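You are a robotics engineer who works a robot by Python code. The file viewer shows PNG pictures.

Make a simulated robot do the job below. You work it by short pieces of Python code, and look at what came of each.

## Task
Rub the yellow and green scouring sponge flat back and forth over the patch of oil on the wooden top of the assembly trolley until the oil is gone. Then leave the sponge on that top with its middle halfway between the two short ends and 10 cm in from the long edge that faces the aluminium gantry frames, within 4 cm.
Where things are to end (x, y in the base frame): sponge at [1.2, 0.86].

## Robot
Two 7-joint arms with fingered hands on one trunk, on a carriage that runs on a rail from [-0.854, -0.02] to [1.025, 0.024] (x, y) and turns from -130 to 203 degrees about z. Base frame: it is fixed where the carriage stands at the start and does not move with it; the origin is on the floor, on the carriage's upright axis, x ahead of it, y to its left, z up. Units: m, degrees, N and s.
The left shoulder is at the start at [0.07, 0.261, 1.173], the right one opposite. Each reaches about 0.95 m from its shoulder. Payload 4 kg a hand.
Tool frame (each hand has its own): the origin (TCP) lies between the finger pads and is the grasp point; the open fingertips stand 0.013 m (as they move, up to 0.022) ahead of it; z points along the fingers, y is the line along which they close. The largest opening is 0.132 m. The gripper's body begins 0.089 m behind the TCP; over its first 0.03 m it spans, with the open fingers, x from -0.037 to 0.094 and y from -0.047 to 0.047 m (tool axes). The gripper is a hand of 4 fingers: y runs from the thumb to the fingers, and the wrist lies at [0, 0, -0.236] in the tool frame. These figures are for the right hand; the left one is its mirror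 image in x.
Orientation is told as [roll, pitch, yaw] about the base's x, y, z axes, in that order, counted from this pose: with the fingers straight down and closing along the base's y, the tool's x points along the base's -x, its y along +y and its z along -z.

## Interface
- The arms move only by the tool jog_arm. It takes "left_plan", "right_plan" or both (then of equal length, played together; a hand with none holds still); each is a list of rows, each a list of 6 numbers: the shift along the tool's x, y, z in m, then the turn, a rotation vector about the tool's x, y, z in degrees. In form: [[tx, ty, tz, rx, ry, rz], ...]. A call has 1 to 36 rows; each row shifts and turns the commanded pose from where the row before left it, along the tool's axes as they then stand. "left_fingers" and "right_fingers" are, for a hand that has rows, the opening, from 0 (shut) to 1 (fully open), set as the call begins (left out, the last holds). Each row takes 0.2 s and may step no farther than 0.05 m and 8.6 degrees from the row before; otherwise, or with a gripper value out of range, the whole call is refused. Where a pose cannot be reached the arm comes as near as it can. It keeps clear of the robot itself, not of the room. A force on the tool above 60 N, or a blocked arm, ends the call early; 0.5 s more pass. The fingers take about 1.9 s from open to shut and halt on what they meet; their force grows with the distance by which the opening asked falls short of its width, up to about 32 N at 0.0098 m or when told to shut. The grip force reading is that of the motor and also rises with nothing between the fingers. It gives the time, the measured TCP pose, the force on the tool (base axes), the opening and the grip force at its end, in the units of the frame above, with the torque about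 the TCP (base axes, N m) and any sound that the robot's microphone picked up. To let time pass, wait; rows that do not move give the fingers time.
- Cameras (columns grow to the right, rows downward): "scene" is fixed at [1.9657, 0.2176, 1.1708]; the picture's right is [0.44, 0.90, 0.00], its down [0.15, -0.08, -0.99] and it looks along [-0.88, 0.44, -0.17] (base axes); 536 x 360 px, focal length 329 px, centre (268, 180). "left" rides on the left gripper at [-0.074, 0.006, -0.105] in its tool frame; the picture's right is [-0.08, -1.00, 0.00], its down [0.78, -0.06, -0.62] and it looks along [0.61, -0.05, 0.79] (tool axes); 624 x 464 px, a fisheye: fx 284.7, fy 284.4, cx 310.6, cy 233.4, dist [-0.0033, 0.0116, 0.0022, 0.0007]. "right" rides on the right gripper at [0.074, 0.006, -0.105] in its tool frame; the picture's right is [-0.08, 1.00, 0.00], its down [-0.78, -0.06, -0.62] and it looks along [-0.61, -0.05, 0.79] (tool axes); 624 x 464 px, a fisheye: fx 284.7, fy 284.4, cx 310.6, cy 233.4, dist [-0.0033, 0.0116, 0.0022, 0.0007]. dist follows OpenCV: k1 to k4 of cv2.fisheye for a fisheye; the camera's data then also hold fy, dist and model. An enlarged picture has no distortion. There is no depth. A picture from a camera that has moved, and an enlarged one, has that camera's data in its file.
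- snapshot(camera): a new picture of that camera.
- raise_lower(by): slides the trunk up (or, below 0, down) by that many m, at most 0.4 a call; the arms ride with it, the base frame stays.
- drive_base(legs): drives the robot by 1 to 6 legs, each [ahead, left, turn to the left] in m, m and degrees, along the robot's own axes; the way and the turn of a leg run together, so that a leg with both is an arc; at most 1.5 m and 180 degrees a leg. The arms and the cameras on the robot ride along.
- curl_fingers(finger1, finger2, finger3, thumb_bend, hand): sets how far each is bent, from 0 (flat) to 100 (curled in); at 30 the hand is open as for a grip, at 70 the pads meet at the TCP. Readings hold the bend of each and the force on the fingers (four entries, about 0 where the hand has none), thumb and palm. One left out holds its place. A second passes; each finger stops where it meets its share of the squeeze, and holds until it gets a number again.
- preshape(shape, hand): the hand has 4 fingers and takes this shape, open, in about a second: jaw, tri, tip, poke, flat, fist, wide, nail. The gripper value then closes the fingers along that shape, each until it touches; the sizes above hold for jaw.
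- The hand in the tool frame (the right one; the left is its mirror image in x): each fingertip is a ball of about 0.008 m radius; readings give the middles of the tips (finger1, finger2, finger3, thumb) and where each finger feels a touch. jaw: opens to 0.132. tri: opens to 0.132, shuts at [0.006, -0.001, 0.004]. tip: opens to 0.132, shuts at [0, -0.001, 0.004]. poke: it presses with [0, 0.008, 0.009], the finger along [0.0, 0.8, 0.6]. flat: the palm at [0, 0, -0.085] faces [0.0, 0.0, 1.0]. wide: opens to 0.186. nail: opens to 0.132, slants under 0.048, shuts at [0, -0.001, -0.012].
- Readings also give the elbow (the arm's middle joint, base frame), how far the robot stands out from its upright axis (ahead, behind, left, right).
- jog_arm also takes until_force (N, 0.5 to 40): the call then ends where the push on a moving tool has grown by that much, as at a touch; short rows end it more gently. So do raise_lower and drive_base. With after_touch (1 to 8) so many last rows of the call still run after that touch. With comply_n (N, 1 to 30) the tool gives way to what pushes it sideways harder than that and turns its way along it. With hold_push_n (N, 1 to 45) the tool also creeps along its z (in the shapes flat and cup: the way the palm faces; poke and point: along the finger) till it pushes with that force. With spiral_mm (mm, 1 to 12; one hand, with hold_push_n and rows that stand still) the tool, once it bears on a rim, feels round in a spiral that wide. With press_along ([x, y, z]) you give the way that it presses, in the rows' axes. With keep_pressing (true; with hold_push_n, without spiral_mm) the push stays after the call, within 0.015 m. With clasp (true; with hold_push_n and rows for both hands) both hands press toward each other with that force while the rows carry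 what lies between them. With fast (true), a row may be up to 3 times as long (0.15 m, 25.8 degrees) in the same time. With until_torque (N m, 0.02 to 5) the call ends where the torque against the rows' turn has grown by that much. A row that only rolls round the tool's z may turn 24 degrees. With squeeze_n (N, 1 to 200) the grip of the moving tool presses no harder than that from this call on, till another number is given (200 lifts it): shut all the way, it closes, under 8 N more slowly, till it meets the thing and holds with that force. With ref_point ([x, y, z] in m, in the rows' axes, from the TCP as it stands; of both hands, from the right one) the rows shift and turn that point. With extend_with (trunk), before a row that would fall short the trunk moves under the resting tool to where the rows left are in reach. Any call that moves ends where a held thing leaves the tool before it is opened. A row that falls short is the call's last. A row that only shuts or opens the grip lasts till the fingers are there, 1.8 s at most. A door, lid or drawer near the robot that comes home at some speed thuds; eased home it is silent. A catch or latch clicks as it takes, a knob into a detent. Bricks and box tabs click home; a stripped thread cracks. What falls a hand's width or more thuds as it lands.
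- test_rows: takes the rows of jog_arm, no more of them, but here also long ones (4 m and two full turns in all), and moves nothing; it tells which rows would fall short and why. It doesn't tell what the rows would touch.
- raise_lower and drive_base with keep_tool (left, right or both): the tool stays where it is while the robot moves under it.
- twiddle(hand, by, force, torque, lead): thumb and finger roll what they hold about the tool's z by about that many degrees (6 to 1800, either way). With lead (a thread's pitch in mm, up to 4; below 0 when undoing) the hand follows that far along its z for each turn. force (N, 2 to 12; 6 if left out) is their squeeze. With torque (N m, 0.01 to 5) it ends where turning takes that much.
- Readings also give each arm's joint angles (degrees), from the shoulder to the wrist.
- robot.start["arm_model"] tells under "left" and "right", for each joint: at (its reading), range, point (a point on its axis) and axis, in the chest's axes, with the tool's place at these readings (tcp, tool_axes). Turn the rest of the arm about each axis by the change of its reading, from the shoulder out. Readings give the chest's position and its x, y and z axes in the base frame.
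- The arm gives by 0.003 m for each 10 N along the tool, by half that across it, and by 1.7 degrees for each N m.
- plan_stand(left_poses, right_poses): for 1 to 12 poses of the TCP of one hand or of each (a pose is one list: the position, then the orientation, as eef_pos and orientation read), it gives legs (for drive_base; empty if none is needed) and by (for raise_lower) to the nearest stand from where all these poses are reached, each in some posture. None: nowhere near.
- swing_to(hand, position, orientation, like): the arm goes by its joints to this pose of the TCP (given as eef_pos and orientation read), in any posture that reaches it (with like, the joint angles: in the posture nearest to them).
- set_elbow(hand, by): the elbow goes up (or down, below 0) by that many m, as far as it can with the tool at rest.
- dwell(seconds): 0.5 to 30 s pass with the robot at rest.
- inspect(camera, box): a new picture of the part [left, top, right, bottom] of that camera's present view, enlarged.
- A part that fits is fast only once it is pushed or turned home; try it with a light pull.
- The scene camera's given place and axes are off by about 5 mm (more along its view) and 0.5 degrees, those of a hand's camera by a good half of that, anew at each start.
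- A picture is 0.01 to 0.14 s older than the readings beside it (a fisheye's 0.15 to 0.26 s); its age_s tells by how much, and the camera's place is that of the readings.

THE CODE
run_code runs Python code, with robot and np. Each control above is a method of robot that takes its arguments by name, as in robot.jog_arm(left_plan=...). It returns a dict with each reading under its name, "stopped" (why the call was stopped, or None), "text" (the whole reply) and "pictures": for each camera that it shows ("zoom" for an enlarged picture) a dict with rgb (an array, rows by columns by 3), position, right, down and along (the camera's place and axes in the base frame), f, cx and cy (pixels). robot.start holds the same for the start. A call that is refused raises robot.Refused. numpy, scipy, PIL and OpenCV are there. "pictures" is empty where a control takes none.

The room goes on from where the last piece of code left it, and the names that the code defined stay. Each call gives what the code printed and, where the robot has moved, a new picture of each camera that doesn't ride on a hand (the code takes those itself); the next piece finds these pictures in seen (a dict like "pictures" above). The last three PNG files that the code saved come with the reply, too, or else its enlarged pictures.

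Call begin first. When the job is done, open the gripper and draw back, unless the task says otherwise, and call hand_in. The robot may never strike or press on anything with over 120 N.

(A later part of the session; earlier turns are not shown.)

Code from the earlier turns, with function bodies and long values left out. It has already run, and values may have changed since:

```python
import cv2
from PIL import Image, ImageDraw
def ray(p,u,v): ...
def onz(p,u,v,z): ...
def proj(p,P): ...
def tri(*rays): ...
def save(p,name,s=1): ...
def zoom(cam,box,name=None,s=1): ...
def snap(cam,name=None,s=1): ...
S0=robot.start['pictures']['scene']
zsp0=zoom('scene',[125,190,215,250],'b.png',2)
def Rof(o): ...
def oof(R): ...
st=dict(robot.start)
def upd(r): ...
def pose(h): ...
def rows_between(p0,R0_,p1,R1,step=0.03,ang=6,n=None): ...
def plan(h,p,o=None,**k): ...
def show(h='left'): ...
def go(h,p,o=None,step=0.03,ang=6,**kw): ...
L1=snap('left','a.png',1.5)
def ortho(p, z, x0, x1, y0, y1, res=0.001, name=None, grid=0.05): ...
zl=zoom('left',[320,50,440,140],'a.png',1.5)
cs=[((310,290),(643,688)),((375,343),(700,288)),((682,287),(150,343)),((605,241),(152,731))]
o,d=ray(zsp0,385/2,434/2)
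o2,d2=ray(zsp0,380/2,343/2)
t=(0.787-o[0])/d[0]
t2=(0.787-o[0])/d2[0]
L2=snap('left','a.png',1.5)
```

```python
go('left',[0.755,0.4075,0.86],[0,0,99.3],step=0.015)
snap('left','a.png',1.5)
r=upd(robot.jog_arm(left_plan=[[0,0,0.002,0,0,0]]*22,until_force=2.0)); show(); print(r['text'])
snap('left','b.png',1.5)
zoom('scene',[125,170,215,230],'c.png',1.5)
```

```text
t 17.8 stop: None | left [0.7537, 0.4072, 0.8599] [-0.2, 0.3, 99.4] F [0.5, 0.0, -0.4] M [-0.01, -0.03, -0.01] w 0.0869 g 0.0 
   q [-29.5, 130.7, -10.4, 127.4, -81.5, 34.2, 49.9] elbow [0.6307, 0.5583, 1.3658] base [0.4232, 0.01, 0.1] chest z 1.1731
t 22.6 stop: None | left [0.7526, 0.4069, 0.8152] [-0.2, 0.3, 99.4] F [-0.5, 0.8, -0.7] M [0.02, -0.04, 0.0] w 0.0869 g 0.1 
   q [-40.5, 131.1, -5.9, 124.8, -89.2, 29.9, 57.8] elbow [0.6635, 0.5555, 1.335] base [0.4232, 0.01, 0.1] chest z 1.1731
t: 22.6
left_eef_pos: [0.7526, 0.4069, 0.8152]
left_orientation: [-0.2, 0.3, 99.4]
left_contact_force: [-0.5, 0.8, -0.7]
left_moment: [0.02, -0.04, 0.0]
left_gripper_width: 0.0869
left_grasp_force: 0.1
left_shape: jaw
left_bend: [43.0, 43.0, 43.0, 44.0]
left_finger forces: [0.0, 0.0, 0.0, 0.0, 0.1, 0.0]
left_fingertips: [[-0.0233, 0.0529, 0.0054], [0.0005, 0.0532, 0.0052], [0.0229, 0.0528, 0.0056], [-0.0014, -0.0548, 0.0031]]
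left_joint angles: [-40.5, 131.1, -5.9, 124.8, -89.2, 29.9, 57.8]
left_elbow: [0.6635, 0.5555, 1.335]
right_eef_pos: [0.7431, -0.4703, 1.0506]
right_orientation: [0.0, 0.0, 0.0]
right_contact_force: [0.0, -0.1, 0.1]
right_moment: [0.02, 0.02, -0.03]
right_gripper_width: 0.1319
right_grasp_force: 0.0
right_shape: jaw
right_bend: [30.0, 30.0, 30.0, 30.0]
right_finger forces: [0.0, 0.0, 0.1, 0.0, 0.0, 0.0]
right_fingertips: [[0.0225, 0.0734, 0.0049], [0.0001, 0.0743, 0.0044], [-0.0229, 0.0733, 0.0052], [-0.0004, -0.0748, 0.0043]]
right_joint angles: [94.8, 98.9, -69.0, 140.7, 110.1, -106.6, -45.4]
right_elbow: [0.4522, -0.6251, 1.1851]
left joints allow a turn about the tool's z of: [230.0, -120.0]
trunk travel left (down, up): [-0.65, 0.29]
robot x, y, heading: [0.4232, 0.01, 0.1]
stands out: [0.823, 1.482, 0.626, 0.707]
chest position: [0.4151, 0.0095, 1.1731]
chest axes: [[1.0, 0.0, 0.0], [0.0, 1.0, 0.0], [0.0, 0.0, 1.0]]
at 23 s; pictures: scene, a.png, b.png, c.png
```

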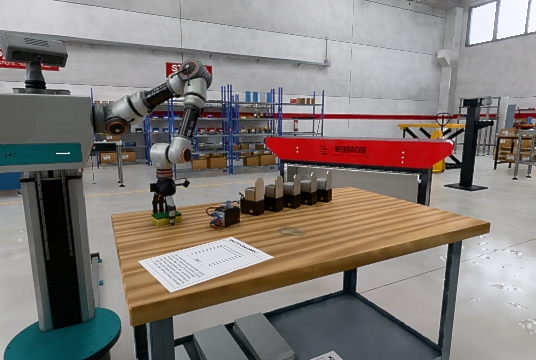

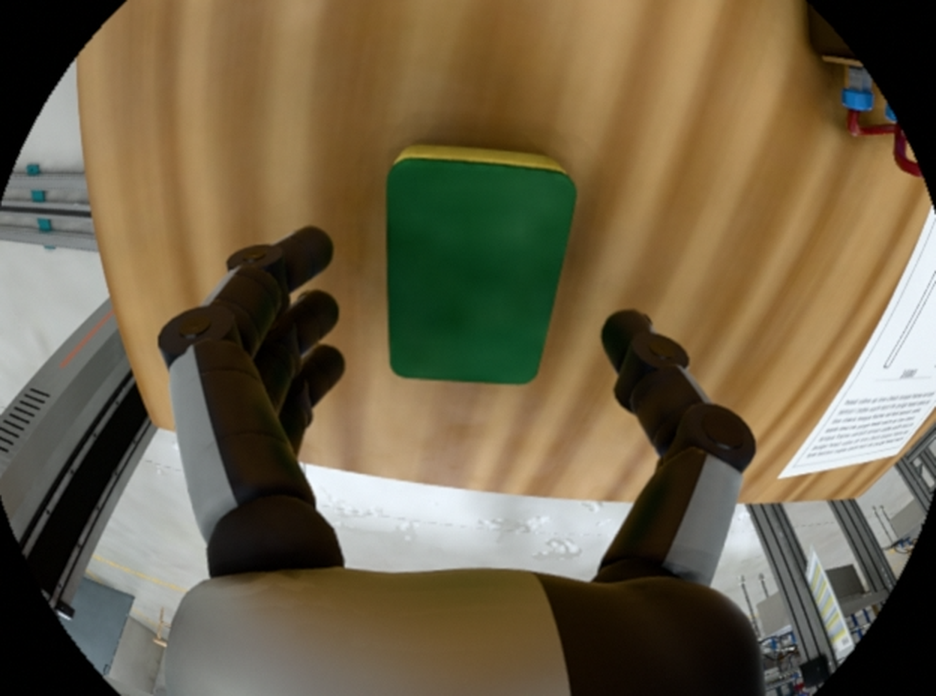

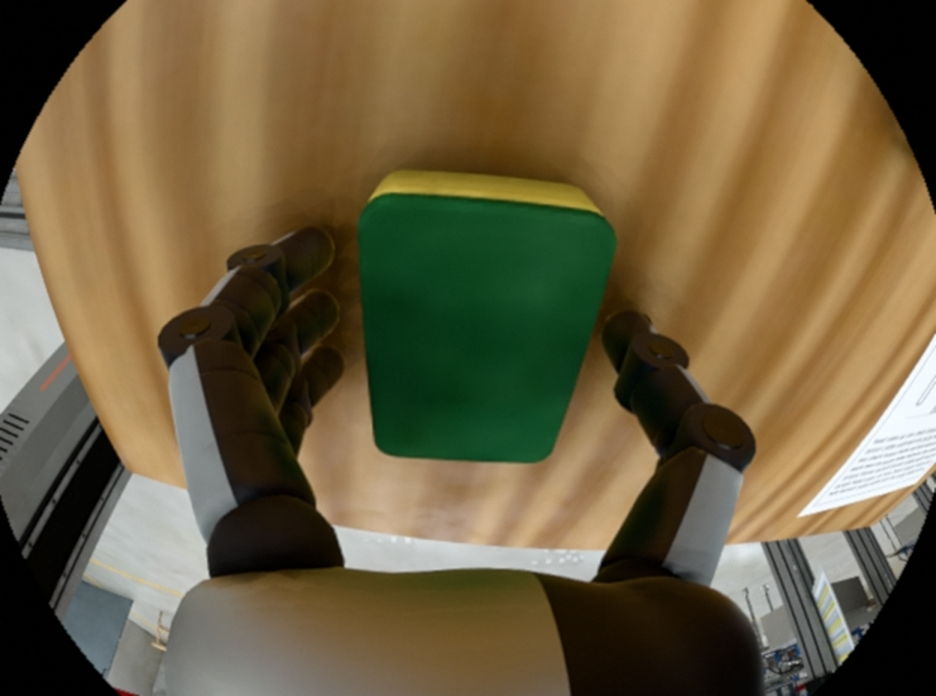

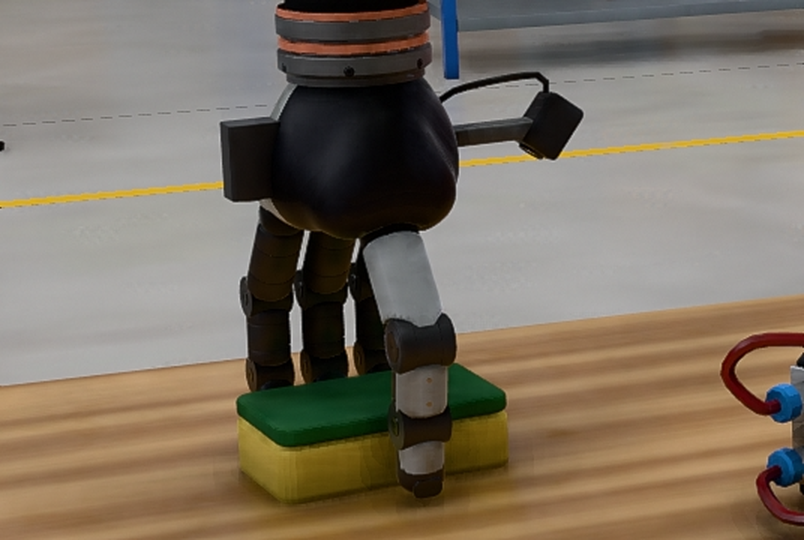

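```python
r=upd(robot.jog_arm(left_plan=[[0,0,0.001,0,0,0]]*12,until_force=2.0)); show(); print(r['left_finger forces'],r['left_fingertips'])
L3=snap('left','b.png',1.5)
zoom('scene',[125,170,215,230],'c.png',1.5)
```

```text
t 23.7 stop: stopped in row 3 (left hand): the force on the tool changed by as much as was asked; the commanded pose now lies on the row's line, as far along as the tool got | left [0.7555, 0.4079, 0.8143] [-0.2, 0.3, 99.4] F [-0.3, -0.2, -0.1] M [0.01, 0.02, -0.04] w 0.0869 g 0.1 
   q [-41.0, 131.2, -5.5, 124.5, -89.2, 29.9, 57.8] elbow [0.6689, 0.5506, 1.3349] base [0.4232, 0.01, 0.1] chest z 1.1731
[0.3, 0.1, 0.0, 0.0, 0.1, 0.0] [[-0.0233, 0.0529, 0.0054], [0.0005, 0.0532, 0.0052], [0.0229, 0.0528, 0.0056], [-0.0014, -0.0548, 0.0031]]
at 24 s; pictures: scene, b.png, c.png
```

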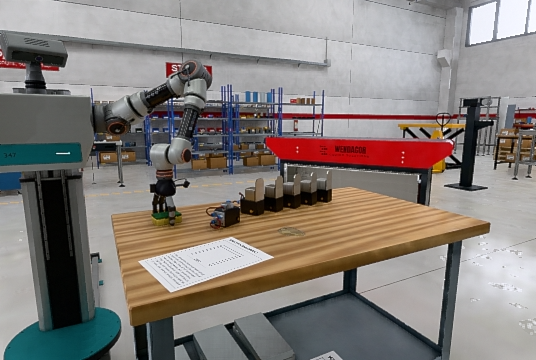

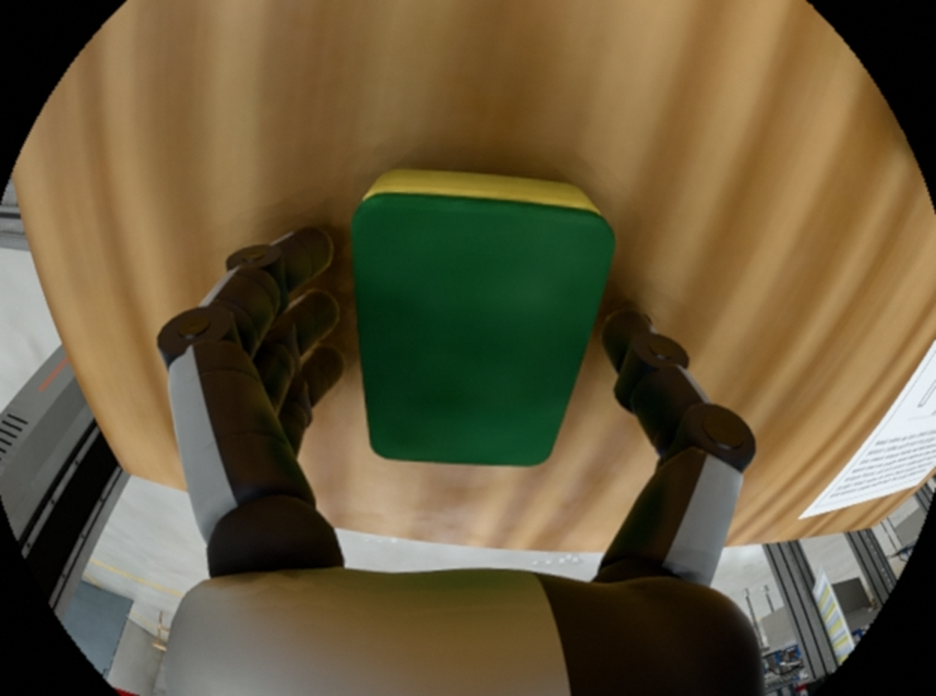

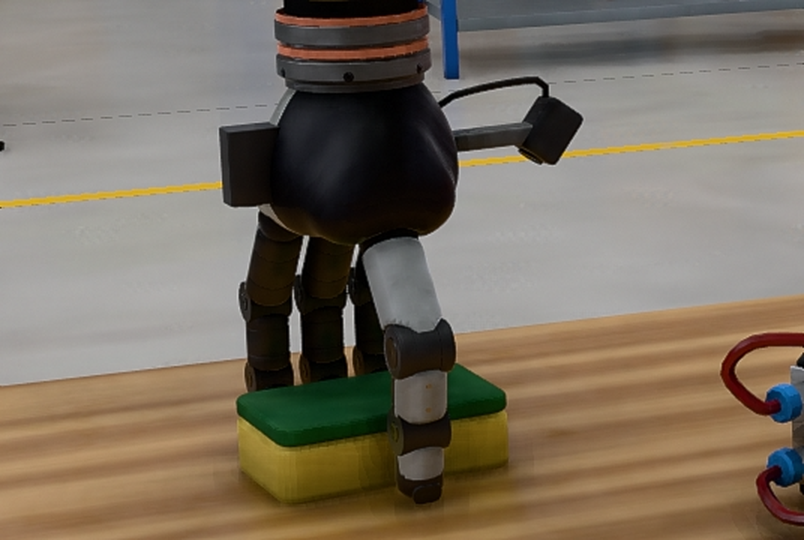

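```python
ortho(L3,0.83,0.68,0.83,0.33,0.48,0.00025,'a.png',0.02)
go('left',[0.755,0.4075,0.8215],[0,0,99.3],step=0.005)
r=upd(robot.jog_arm(left_plan=[[0]*6]*5,left_fingers=0.0,squeeze_n=22)); show(); print(r['text'])
L4=snap('left','b.png',1.5)
zoom('scene',[125,170,215,230],'c.png',1.5)
```

```text
t 24.5 stop: None | left [0.7537, 0.4066, 0.8197] [0.1, -0.1, 99.5] F [0.4, 0.3, 0.1] M [0.0, -0.06, 0.02] w 0.0873 g 0.1 
   q [-39.8, 131.3, -5.8, 124.9, -87.7, 30.9, 56.7] elbow [0.6639, 0.5538, 1.3417] base [0.4232, 0.01, 0.1] chest z 1.1731
t 27.2 stop: None | left [0.7534, 0.4067, 0.8198] [0.1, -0.1, 99.5] F [0.0, -0.5, 0.6] M [-0.03, 0.01, 0.03] w 0.052 g 0.0 
   q [-39.7, 131.3, -5.8, 124.9, -87.7, 30.9, 56.7] elbow [0.6669, 0.5549, 1.3379] base [0.4232, 0.01, 0.1] chest z 1.1731
t: 27.2
left_eef_pos: [0.7534, 0.4067, 0.8198]
left_orientation: [0.1, -0.1, 99.5]
left_contact_force: [0.0, -0.5, 0.6]
left_mean force: [-0.07, -0.18, 0.19]
left_moment: [-0.03, 0.01, 0.03]
left_gripper_width: 0.052
left_grasp_force: 0.0
left_shape: jaw
left_bend: [61.0, 61.0, 61.0, 48.0]
left_finger forces: [0.1, 0.1, 0.0, 0.0, 0.1, 0.0]
left_fingertips: [[-0.0231, 0.0236, 0.0057], [0.0005, 0.023, 0.0057], [0.0235, 0.0233, 0.0058], [-0.0003, -0.048, 0.0025]]
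left_joint angles: [-39.7, 131.3, -5.8, 124.9, -87.7, 30.9, 56.7]
left_elbow: [0.6669, 0.5549, 1.3379]
right_eef_pos: [0.7431, -0.4704, 1.0506]
right_orientation: [0.0, 0.0, 0.0]
right_contact_force: [0.2, 0.1, 0.4]
right_mean force: [0.03, -0.03, -0.18]
right_moment: [0.01, -0.02, 0.01]
right_gripper_width: 0.1319
right_grasp_force: 0.2
right_shape: jaw
right_bend: [30.0, 30.0, 30.0, 30.0]
right_finger forces: [0.0, 0.0, 0.0, 0.0, 0.0, 0.1]
right_fingertips: [[0.0225, 0.0734, 0.0049], [0.0001, 0.0743, 0.0044], [-0.0229, 0.0733, 0.0052], [-0.0004, -0.0748, 0.0043]]
right_joint angles: [94.8, 98.9, -69.0, 140.7, 110.1, -106.6, -45.4]
right_elbow: [0.4522, -0.6251, 1.1851]
left joints allow a turn about the tool's z of: [230.0, -120.0]
trunk travel left (down, up): [-0.651, 0.289]
robot x, y, heading: [0.4232, 0.01, 0.1]
stands out: [0.823, 1.482, 0.625, 0.707]
chest position: [0.4151, 0.0095, 1.1731]
chest axes: [[1.0, 0.0, 0.0], [0.0, 1.0, 0.0], [0.0, 0.0, 1.0]]
at 28 s; pictures: scene, a.png, b.png, c.png
```

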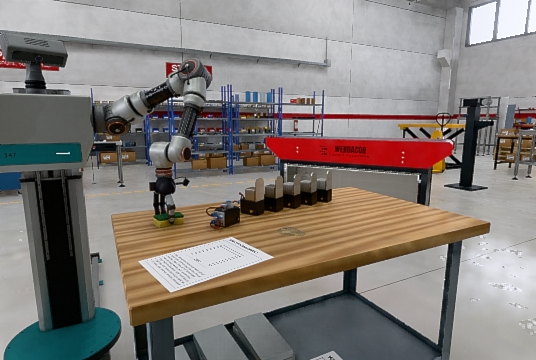

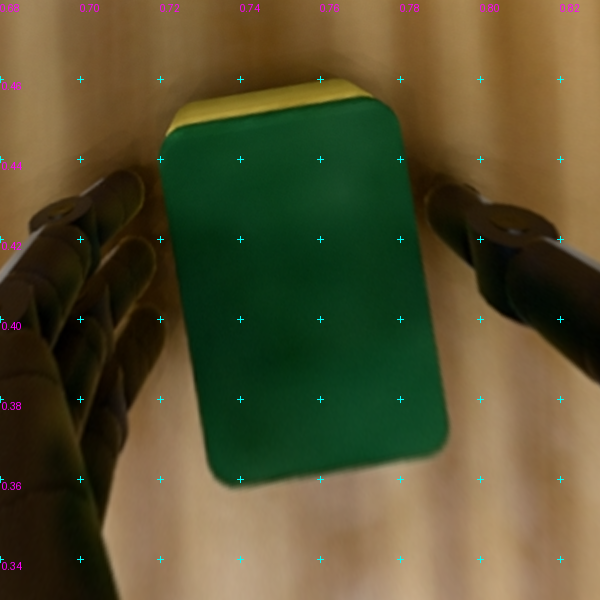

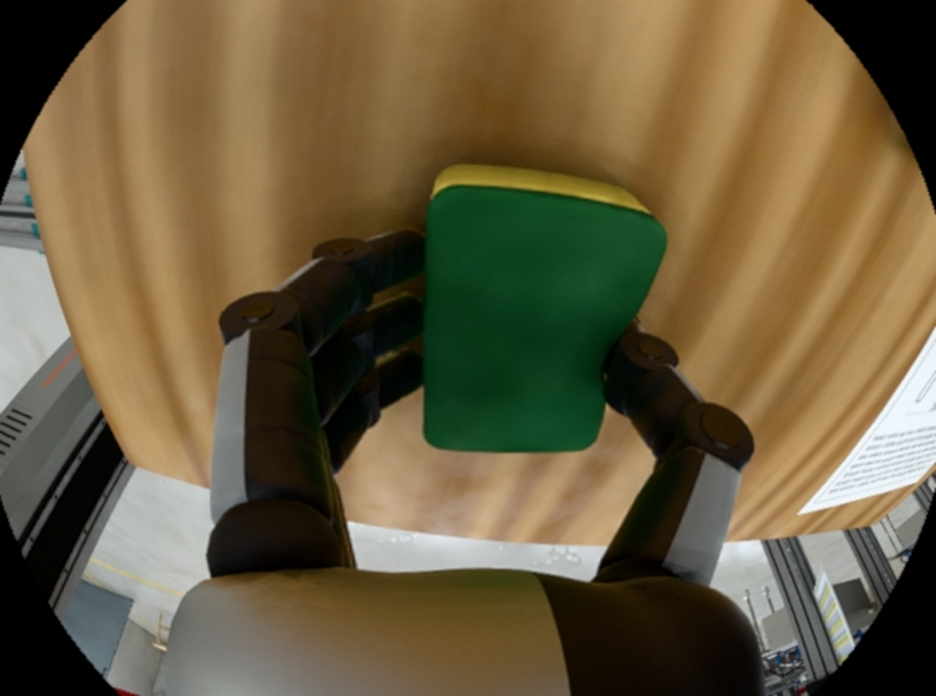

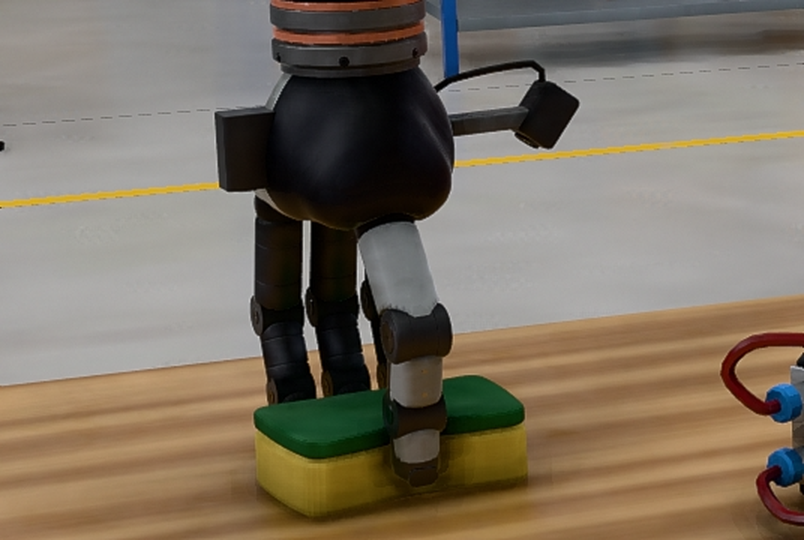

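```python
r=upd(robot.dwell(seconds=1.0)); show(); print(r['left_bend'],r['left_finger forces'],r['left_fingertips'],[k for k in r if 'touch' in k])
r=upd(robot.jog_arm(left_plan=[[0]*6]*5,left_fingers=0.0)); show(); print(r['left_bend'],r['left_finger forces'],r['left_fingertips'],[(k,r[k]) for k in r if 'touch' in k])
L4=snap('left','b.png',1.5)
zoom('scene',[125,170,215,230],'c.png',1.5)
```

```text
t 29.3 stop: None | left [0.7536, 0.4067, 0.8197] [0.1, -0.1, 99.5] F [-0.5, 0.7, 0.3] M [0.0, 0.0, 0.03] w 0.026 g 21.6 
   q [-39.8, 131.3, -5.8, 124.9, -87.8, 30.8, 56.7] elbow [0.6669, 0.5549, 1.3379] base [0.4232, 0.01, 0.1] chest z 1.1731
[74.0, 73.0, 73.0, 50.0] [0.0, 0.1, 0.1, 0.0, 0.1, 0.0] [[-0.0233, -0.0015, 0.004], [-0.0008, 0.0012, 0.0035], [0.0231, 0.0002, 0.0037], [-0.0007, -0.0419, 0.0032]] []
t 30.6 stop: None | left [0.7534, 0.4067, 0.8196] [0.1, -0.1, 99.5] F [-0.5, 0.3, -0.7] M [0.0, 0.01, 0.0] w 0.0202 g 21.5 
   q [-39.8, 131.3, -5.8, 124.9, -87.7, 30.9, 56.7] elbow [0.6628, 0.553, 1.3402] base [0.4232, 0.01, 0.1] chest z 1.1731
[74.0, 73.0, 74.0, 52.0] [0.0, 0.0, 0.0, 0.1, 0.0, 0.0] [[-0.0229, -0.0019, 0.0039], [-0.0001, 0.0005, 0.0051], [0.023, -0.002, 0.0044], [-0.0002, -0.0381, 0.0026]] []
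at 31 s; pictures: scene, b.png, c.png
```

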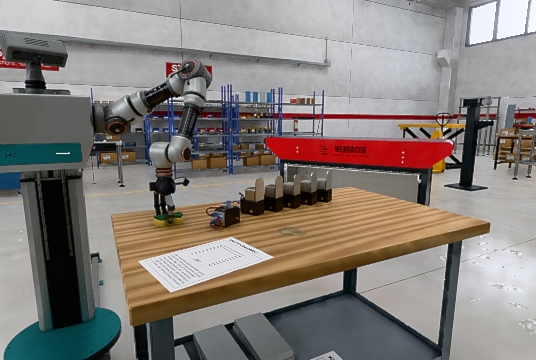

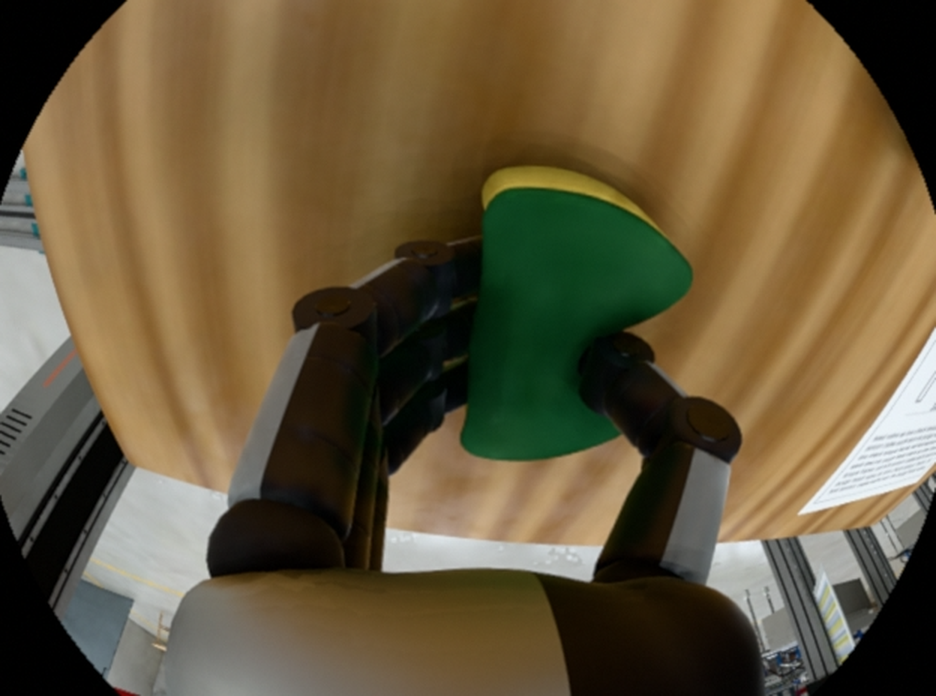

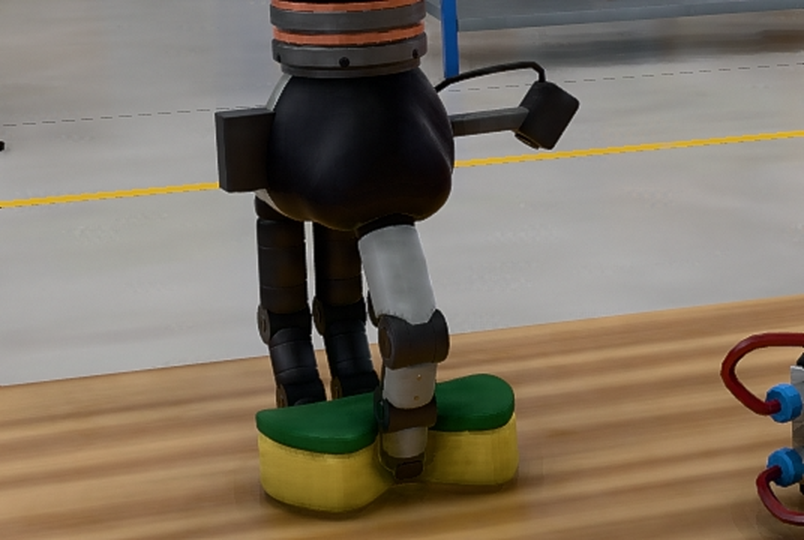

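```python
def fing(): print(st['left_bend'],st['left_finger forces'],st['left_fingertips'])
r=upd(robot.jog_arm(left_plan=[[0]*6]*6,left_fingers=0.32)); show(); fing()
r=upd(robot.dwell(seconds=1.5)); show(); fing()
L4=snap('left','b.png',1.5)
zoom('scene',[125,170,215,230],'c.png',1.5)
```

```text
t 33.3 stop: None | left [0.7535, 0.4067, 0.8197] [0.1, -0.1, 99.5] F [-0.2, -0.3, 0.4] M [0.05, 0.0, 0.02] w 0.0401 g 1.1 
   q [-39.8, 131.3, -5.8, 124.9, -87.7, 30.9, 56.7] elbow [0.6628, 0.553, 1.3402] base [0.4232, 0.01, 0.1] chest z 1.1731
[58.0, 58.0, 58.0, 56.0] [0.1, 0.1, 0.0, 0.0, 0.1, 0.1] [[-0.0232, 0.0264, 0.006], [0.0005, 0.0269, 0.0063], [0.0232, 0.0276, 0.0064], [-0.0004, -0.0331, 0.0038]]
t 34.8 stop: None | left [0.7534, 0.4067, 0.8197] [0.1, -0.1, 99.5] F [0.0, -0.1, 0.1] M [0.01, 0.0, -0.01] w 0.0408 g 0.4 
   q [-39.8, 131.3, -5.8, 124.9, -87.7, 30.9, 56.7] elbow [0.6622, 0.5539, 1.3402] base [0.4232, 0.01, 0.1] chest z 1.1731
[58.0, 58.0, 58.0, 56.0] [0.1, 0.1, 0.0, 0.0, 0.1, 0.0] [[-0.0232, 0.0264, 0.006], [0.0005, 0.0269, 0.0063], [0.0232, 0.0276, 0.0064], [-0.0001, -0.0342, 0.0039]]
at 35 s; pictures: scene, b.png, c.png
```

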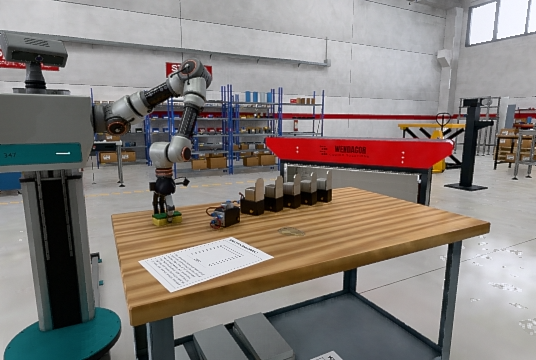

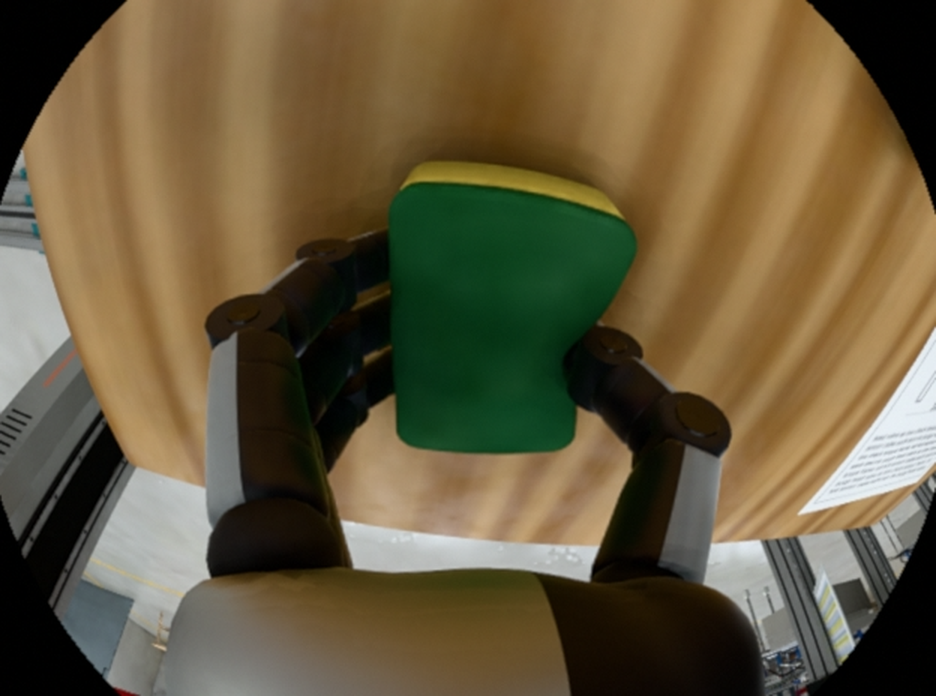

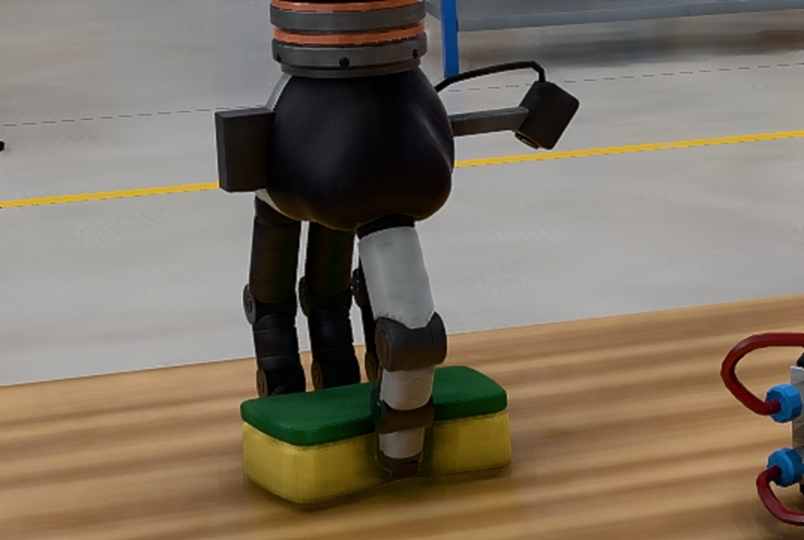

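```python
for i in range(4):
    r=upd(robot.jog_arm(left_plan=[[0,0,0.001,0,0,0]]+[[0]*6]*4)); print(r['left_eef_pos'],r.get('left_mean force'),r['left_contact_force'],r['left_gripper_width'],r['left_grasp_force'],r['left_finger forces'])
zoom('scene',[125,170,215,230],'a.png',1.5)
r=upd(robot.jog_arm(left_plan=[[0,0,-0.004,0,0,0]]*6+[[0]*6]*3)); show(); print(r.get('left_mean force'))
L4=snap('left','b.png',1.5)
zoom('scene',[125,170,215,230],'c.png',1.5)
```

```text
[0.7537, 0.4064, 0.8207] [-0.09, -0.2, 0.03] [1.1, 0.2, -0.2] 0.0409 0.3 [0.1, 0.1, 0.1, 0.1, 0.0, 0.0]
[0.7537, 0.4064, 0.8207] [0.21, -0.12, 0.13] [0.5, -0.6, 0.1] 0.0409 0.7 [0.1, 0.1, 0.0, 0.0, 0.0, 0.0]
[0.7537, 0.4056, 0.8192] [-0.24, -0.06, 1.37] [0.2, 0.3, 0.9] 0.0409 1.0 [0.0, 0.1, 0.1, 0.0, 0.1, 0.1]
[0.7538, 0.407, 0.8184] [-0.31, 0.04, 2.54] [-1.0, -0.3, 3.5] 0.0409 0.4 [0.0, 0.0, 0.1, 0.0, 0.1, 0.0]
t 41.1 stop: None | left [0.7543, 0.4069, 0.8419] [0.1, -0.1, 99.5] F [-0.8, -0.1, 0.3] M [-0.01, 0.01, -0.01] w 0.0409 g 0.9 
   q [-34.5, 130.7, -7.7, 126.2, -84.2, 33.3, 53.0] elbow [0.6437, 0.5549, 1.3516] base [0.4232, 0.01, 0.1] chest z 1.1731
[-0.31, -0.11, -0.19]
at 41 s; pictures: scene, a.png, b.png, c.png
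```

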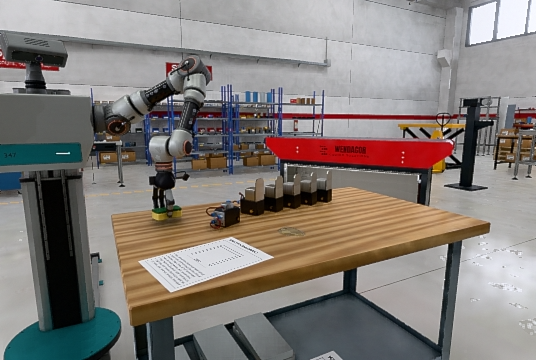

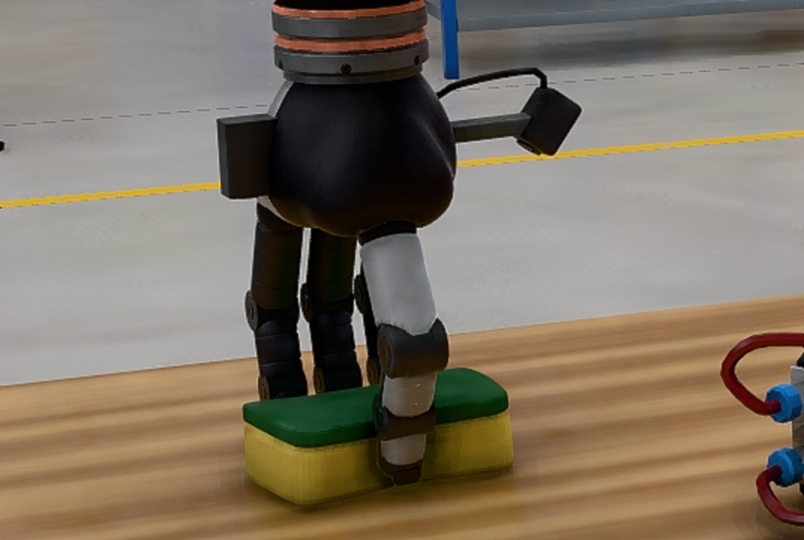

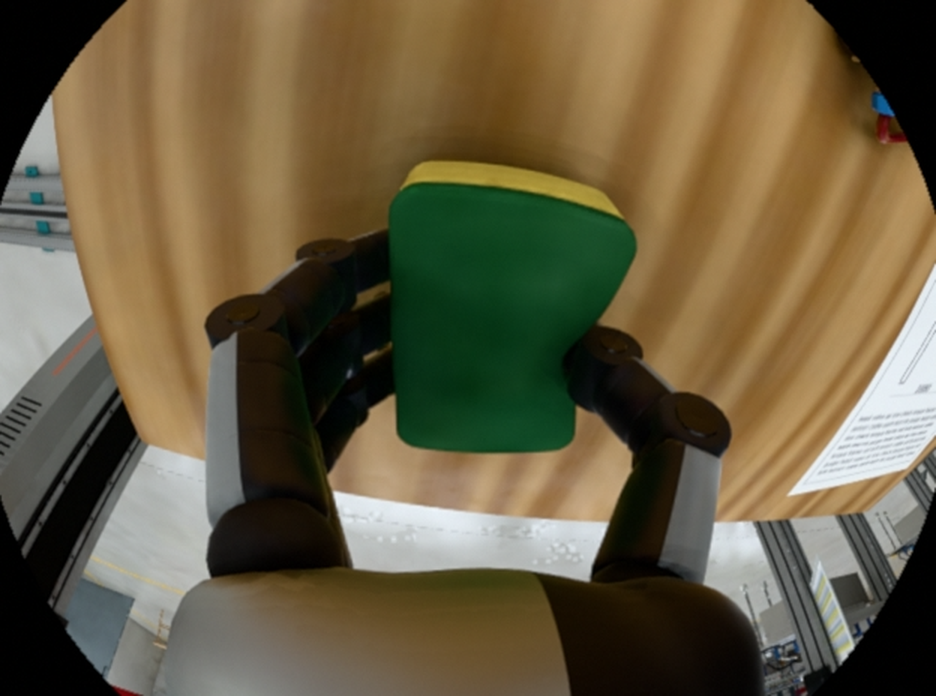

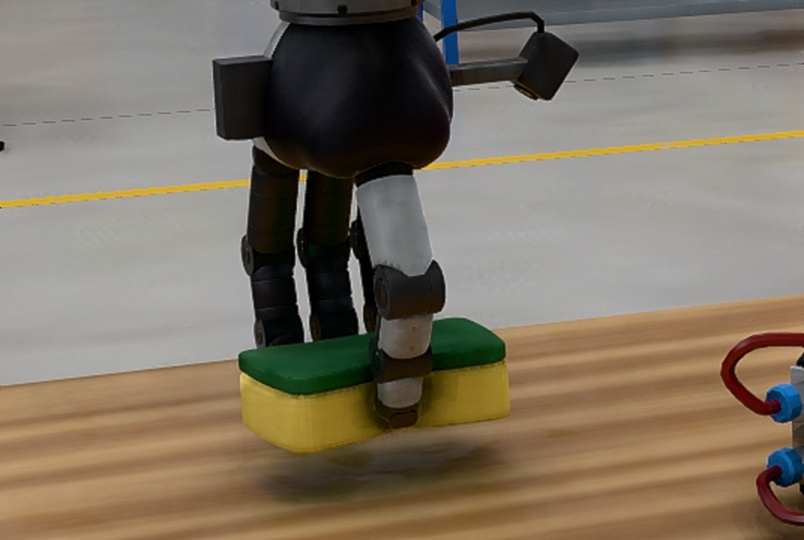

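```python
go('left',[0.7545,0.407,0.8205],[0,0,99.3],step=0.005)
r=upd(robot.jog_arm(left_plan=[[0]*6]*5,left_fingers=0.56)); show(); fing()
r=upd(robot.jog_arm(left_plan=[[0,0,-0.002,0,0,0]]*2+[[0]*6]*3)); show()
snap('left','a.png',1.5)
r=upd(robot.jog_arm(left_plan=[[0]*6]*5,left_fingers=0.30)); show(); fing()
r=upd(robot.dwell(seconds=1.5)); show(); fing()
L4=snap('left','b.png',1.5)
zoom('scene',[125,170,215,230],'c.png',1.5)
```

```text
t 42.6 stop: None | left [0.754, 0.4076, 0.821] [-0.1, 0.1, 99.2] F [0.0, 0.0, 0.3] M [0.01, 0.0, -0.01] w 0.0409 g 0.7 
   q [-39.2, 130.6, -6.0, 124.9, -88.0, 31.2, 56.1] elbow [0.6619, 0.5558, 1.3433] base [0.4232, 0.01, 0.1] chest z 1.1731
t 44.3 stop: None | left [0.7539, 0.4075, 0.8212] [0.0, 0.0, 99.2] F [0.5, -0.3, 0.0] M [0.01, 0.01, -0.04] w 0.0739 g 0.1 
   q [-39.2, 130.7, -6.0, 124.9, -88.0, 31.2, 56.1] elbow [0.6619, 0.5558, 1.3433] base [0.4232, 0.01, 0.1] chest z 1.1731
[48.0, 48.0, 47.0, 47.0] [0.0, 0.1, 0.1, 0.0, 0.1, 0.0] [[-0.023, 0.0443, 0.0053], [0.0002, 0.0452, 0.0047], [0.0229, 0.0448, 0.0051], [0.0001, -0.0463, 0.0046]]
t 45.4 stop: None | left [0.754, 0.4073, 0.8238] [0.0, 0.1, 99.2] F [0.6, 0.4, 0.4] M [-0.03, -0.02, 0.02] w 0.0739 g 0.2 
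   q [-38.4, 130.5, -6.5, 125.2, -87.7, 31.4, 55.6] elbow [0.6589, 0.5556, 1.3389] base [0.4232, 0.01, 0.1] chest z 1.1731
t 47.5 stop: None | left [0.7539, 0.4073, 0.824] [0.0, 0.0, 99.2] F [0.2, 0.0, 0.9] M [-0.01, -0.01, 0.0] w 0.0364 g 1.8 
   q [-38.3, 130.5, -6.5, 125.2, -87.6, 31.4, 55.6] elbow [0.6584, 0.5555, 1.3428] base [0.4232, 0.01, 0.1] chest z 1.1731
[59.0, 58.0, 59.0, 58.0] [0.0, 0.0, 0.1, 0.0, 0.1, 0.0] [[-0.0233, 0.0251, 0.006], [-0.0001, 0.0274, 0.006], [0.0232, 0.0274, 0.0053], [-0.0002, -0.0304, 0.0036]]
t 49.0 stop: None | left [0.7539, 0.4073, 0.824] [0.0, 0.0, 99.2] F [-0.4, 1.2, 0.0] M [0.01, 0.0, 0.01] w 0.0393 g 0.8 
   q [-38.4, 130.5, -6.5, 125.2, -87.7, 31.4, 55.6] elbow [0.6584, 0.5555, 1.3428] base [0.4232, 0.01, 0.1] chest z 1.1731
[58.0, 58.0, 58.0, 57.0] [0.1, 0.1, 0.0, 0.0, 0.0, 0.0] [[-0.0234, 0.0265, 0.006], [-0.0001, 0.0274, 0.006], [0.0232, 0.0274, 0.0053], [-0.0003, -0.0326, 0.0045]]
at 49 s; pictures: scene, a.png, b.png, c.png
```

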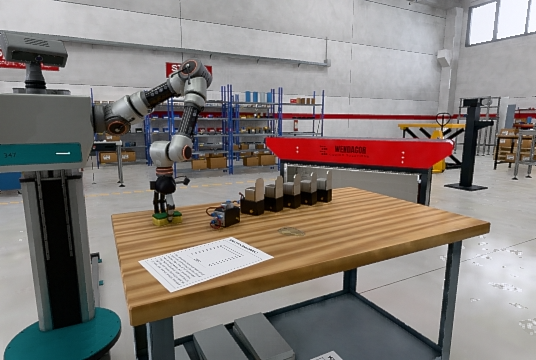

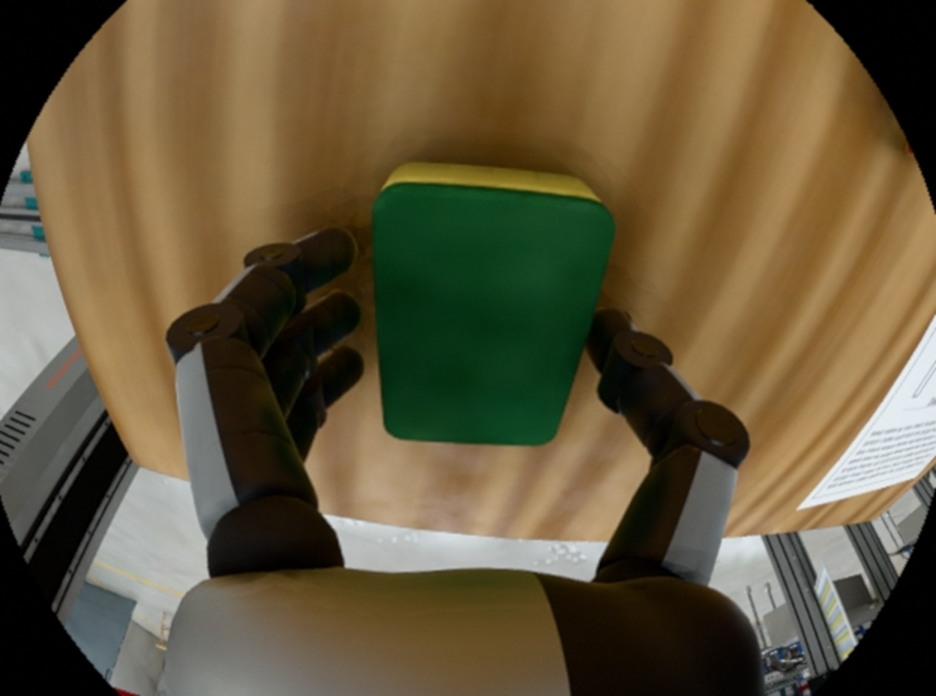

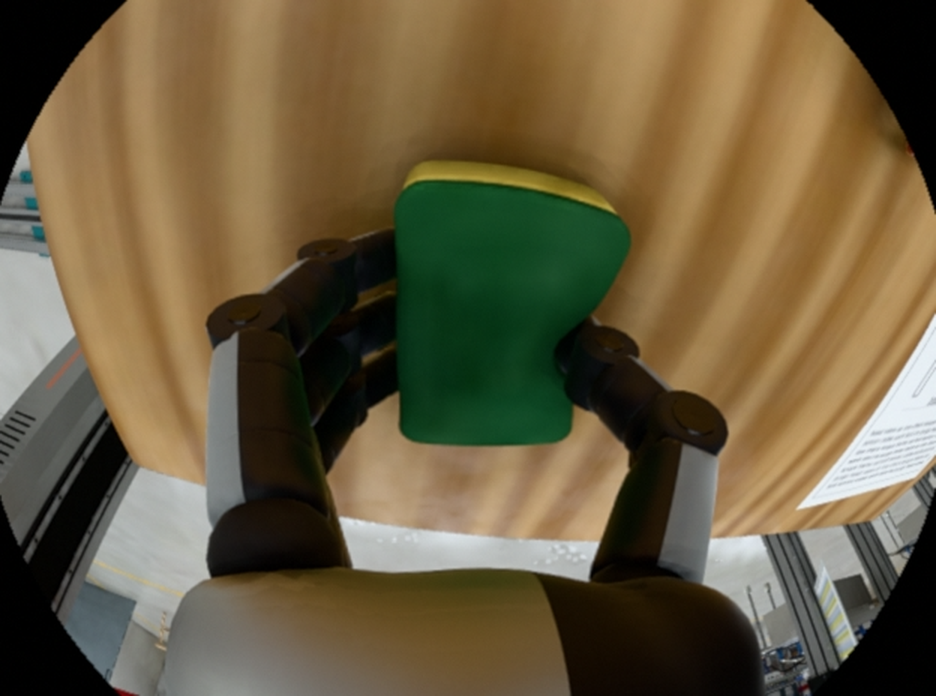

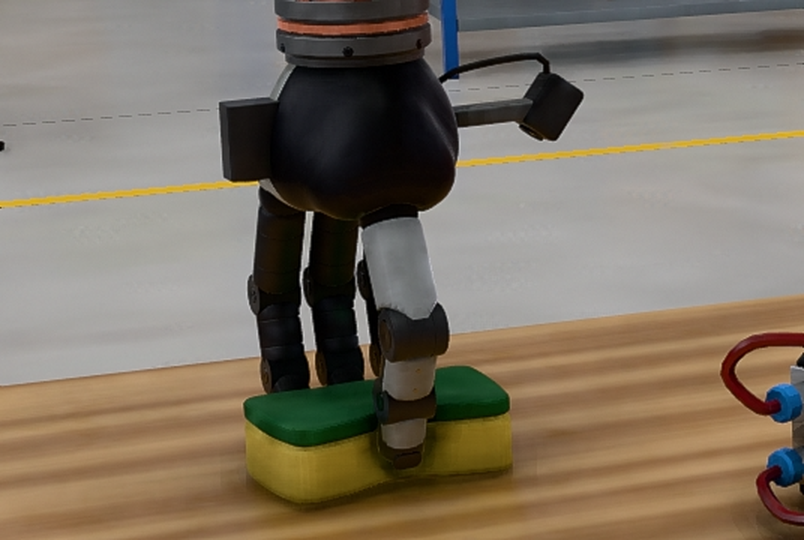

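```python
go('left',[0.754,0.41,0.90],[0,0,99.3],step=0.012)
go('left',[0.73,0.50,1.02],[0,0,99.3],step=0.02)
snap('left','a.png',1.5)
r=upd(robot.drive_base(legs=[[0.50,0.012,0]])); show(); show('right')
L5=snap('left','b.png',1.5)
print(robot.test_rows(left_plan=plan('left',[1.05,0.80,1.0],[0,0,90]))['text'])
```

```text
t 50.8 stop: None | left [0.7545, 0.408, 0.9007] [-0.1, 0.1, 99.2] F [1.3, -1.0, -0.4] M [-0.03, -0.02, 0.03] w 0.0392 g 0.4 
   q [-19.4, 130.2, -13.5, 128.9, -75.1, 40.0, 43.4] elbow [0.593, 0.559, 1.3886] base [0.4232, 0.01, 0.1] chest z 1.1739
t 52.9 stop: None | left [0.7304, 0.5006, 1.0198] [-0.1, 0.1, 99.2] F [0.1, -0.2, -0.6] M [-0.03, 0.02, 0.01] w 0.0392 g 0.8 
   q [17.3, 132.1, -36.4, 122.6, -59.3, 60.0, 13.4] elbow [0.4389, 0.5588, 1.4078] base [0.4232, 0.01, 0.1] chest z 1.1739
t 56.4 stop: None | left [1.2297, 0.5133, 1.0194] [0.0, 0.0, 99.4] F [0.8, -0.2, 0.1] M [-0.02, -0.03, 0.0] w 0.0392 g 0.7 
   q [17.3, 132.2, -36.4, 122.7, -59.3, 60.0, 13.5] elbow [0.94, 0.5724, 1.4045] base [0.9174, 0.0277, 0.5] chest z 1.1747
t 56.4 stop: None | right [1.249, -0.4572, 1.0513] [0.1, 0.1, 0.3] F [0.3, 1.0, -0.8] M [-0.01, -0.02, 0.0] w 0.1319 g 0.1 
   q [94.8, 98.9, -69.0, 140.7, 110.0, -106.6, -45.4] elbow [0.9632, -0.6144, 1.1813] base [0.9174, 0.0277, 0.5] chest z 1.1747
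every row is in reach
left fingertips at the last pose, as now bent (base frame): [[1.023, 0.822, 0.994], [1.023, 0.799, 0.994], [1.023, 0.776, 0.994], [1.083, 0.8, 0.996]]
at 56 s; pictures: scene, a.png, b.png
```

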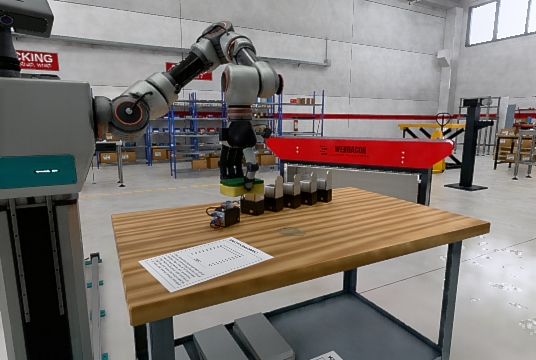

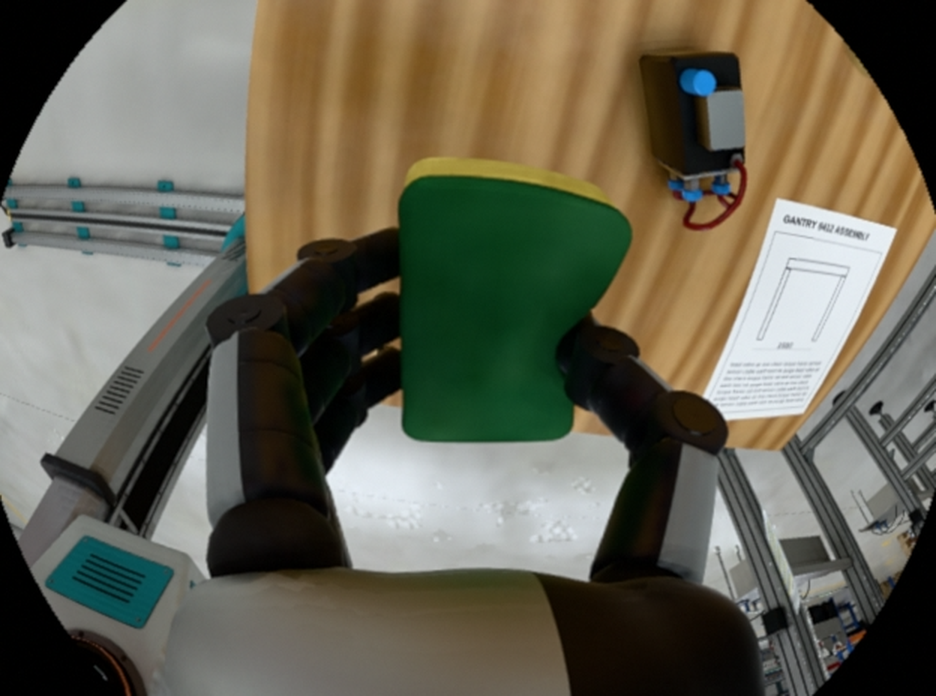

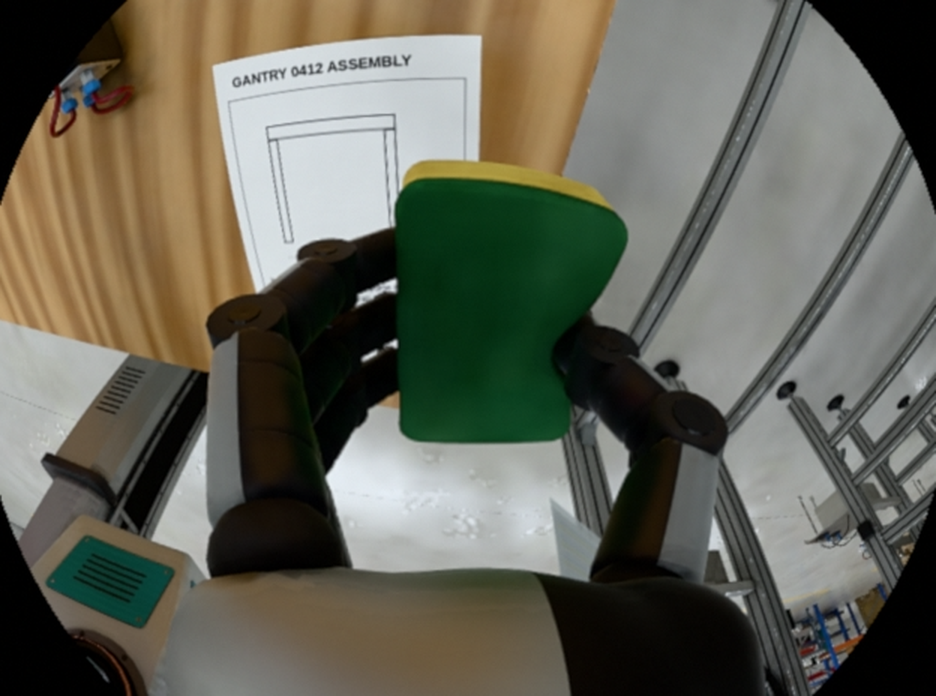

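```python
go('left',[1.05,0.72,0.98],[0,0,90],step=0.025)
L6=snap('left','a.png',1.5)
ortho(L6,0.80,0.8,1.35,0.5,0.95,0.0006,'b.png')
```

```text
t 59.4 stop: None | left [1.0495, 0.7193, 0.9796] [0.1, 0.1, 90.3] F [-0.3, 0.1, 0.4] M [-0.02, -0.01, 0.02] w 0.0392 g 0.3 
   q [47.6, 138.6, -82.6, 103.0, -62.1, 63.2, -40.3] elbow [0.7949, 0.5519, 1.352] base [0.9174, 0.0277, 0.5] chest z 1.1747
at 59 s; pictures: scene, a.png, b.png
```

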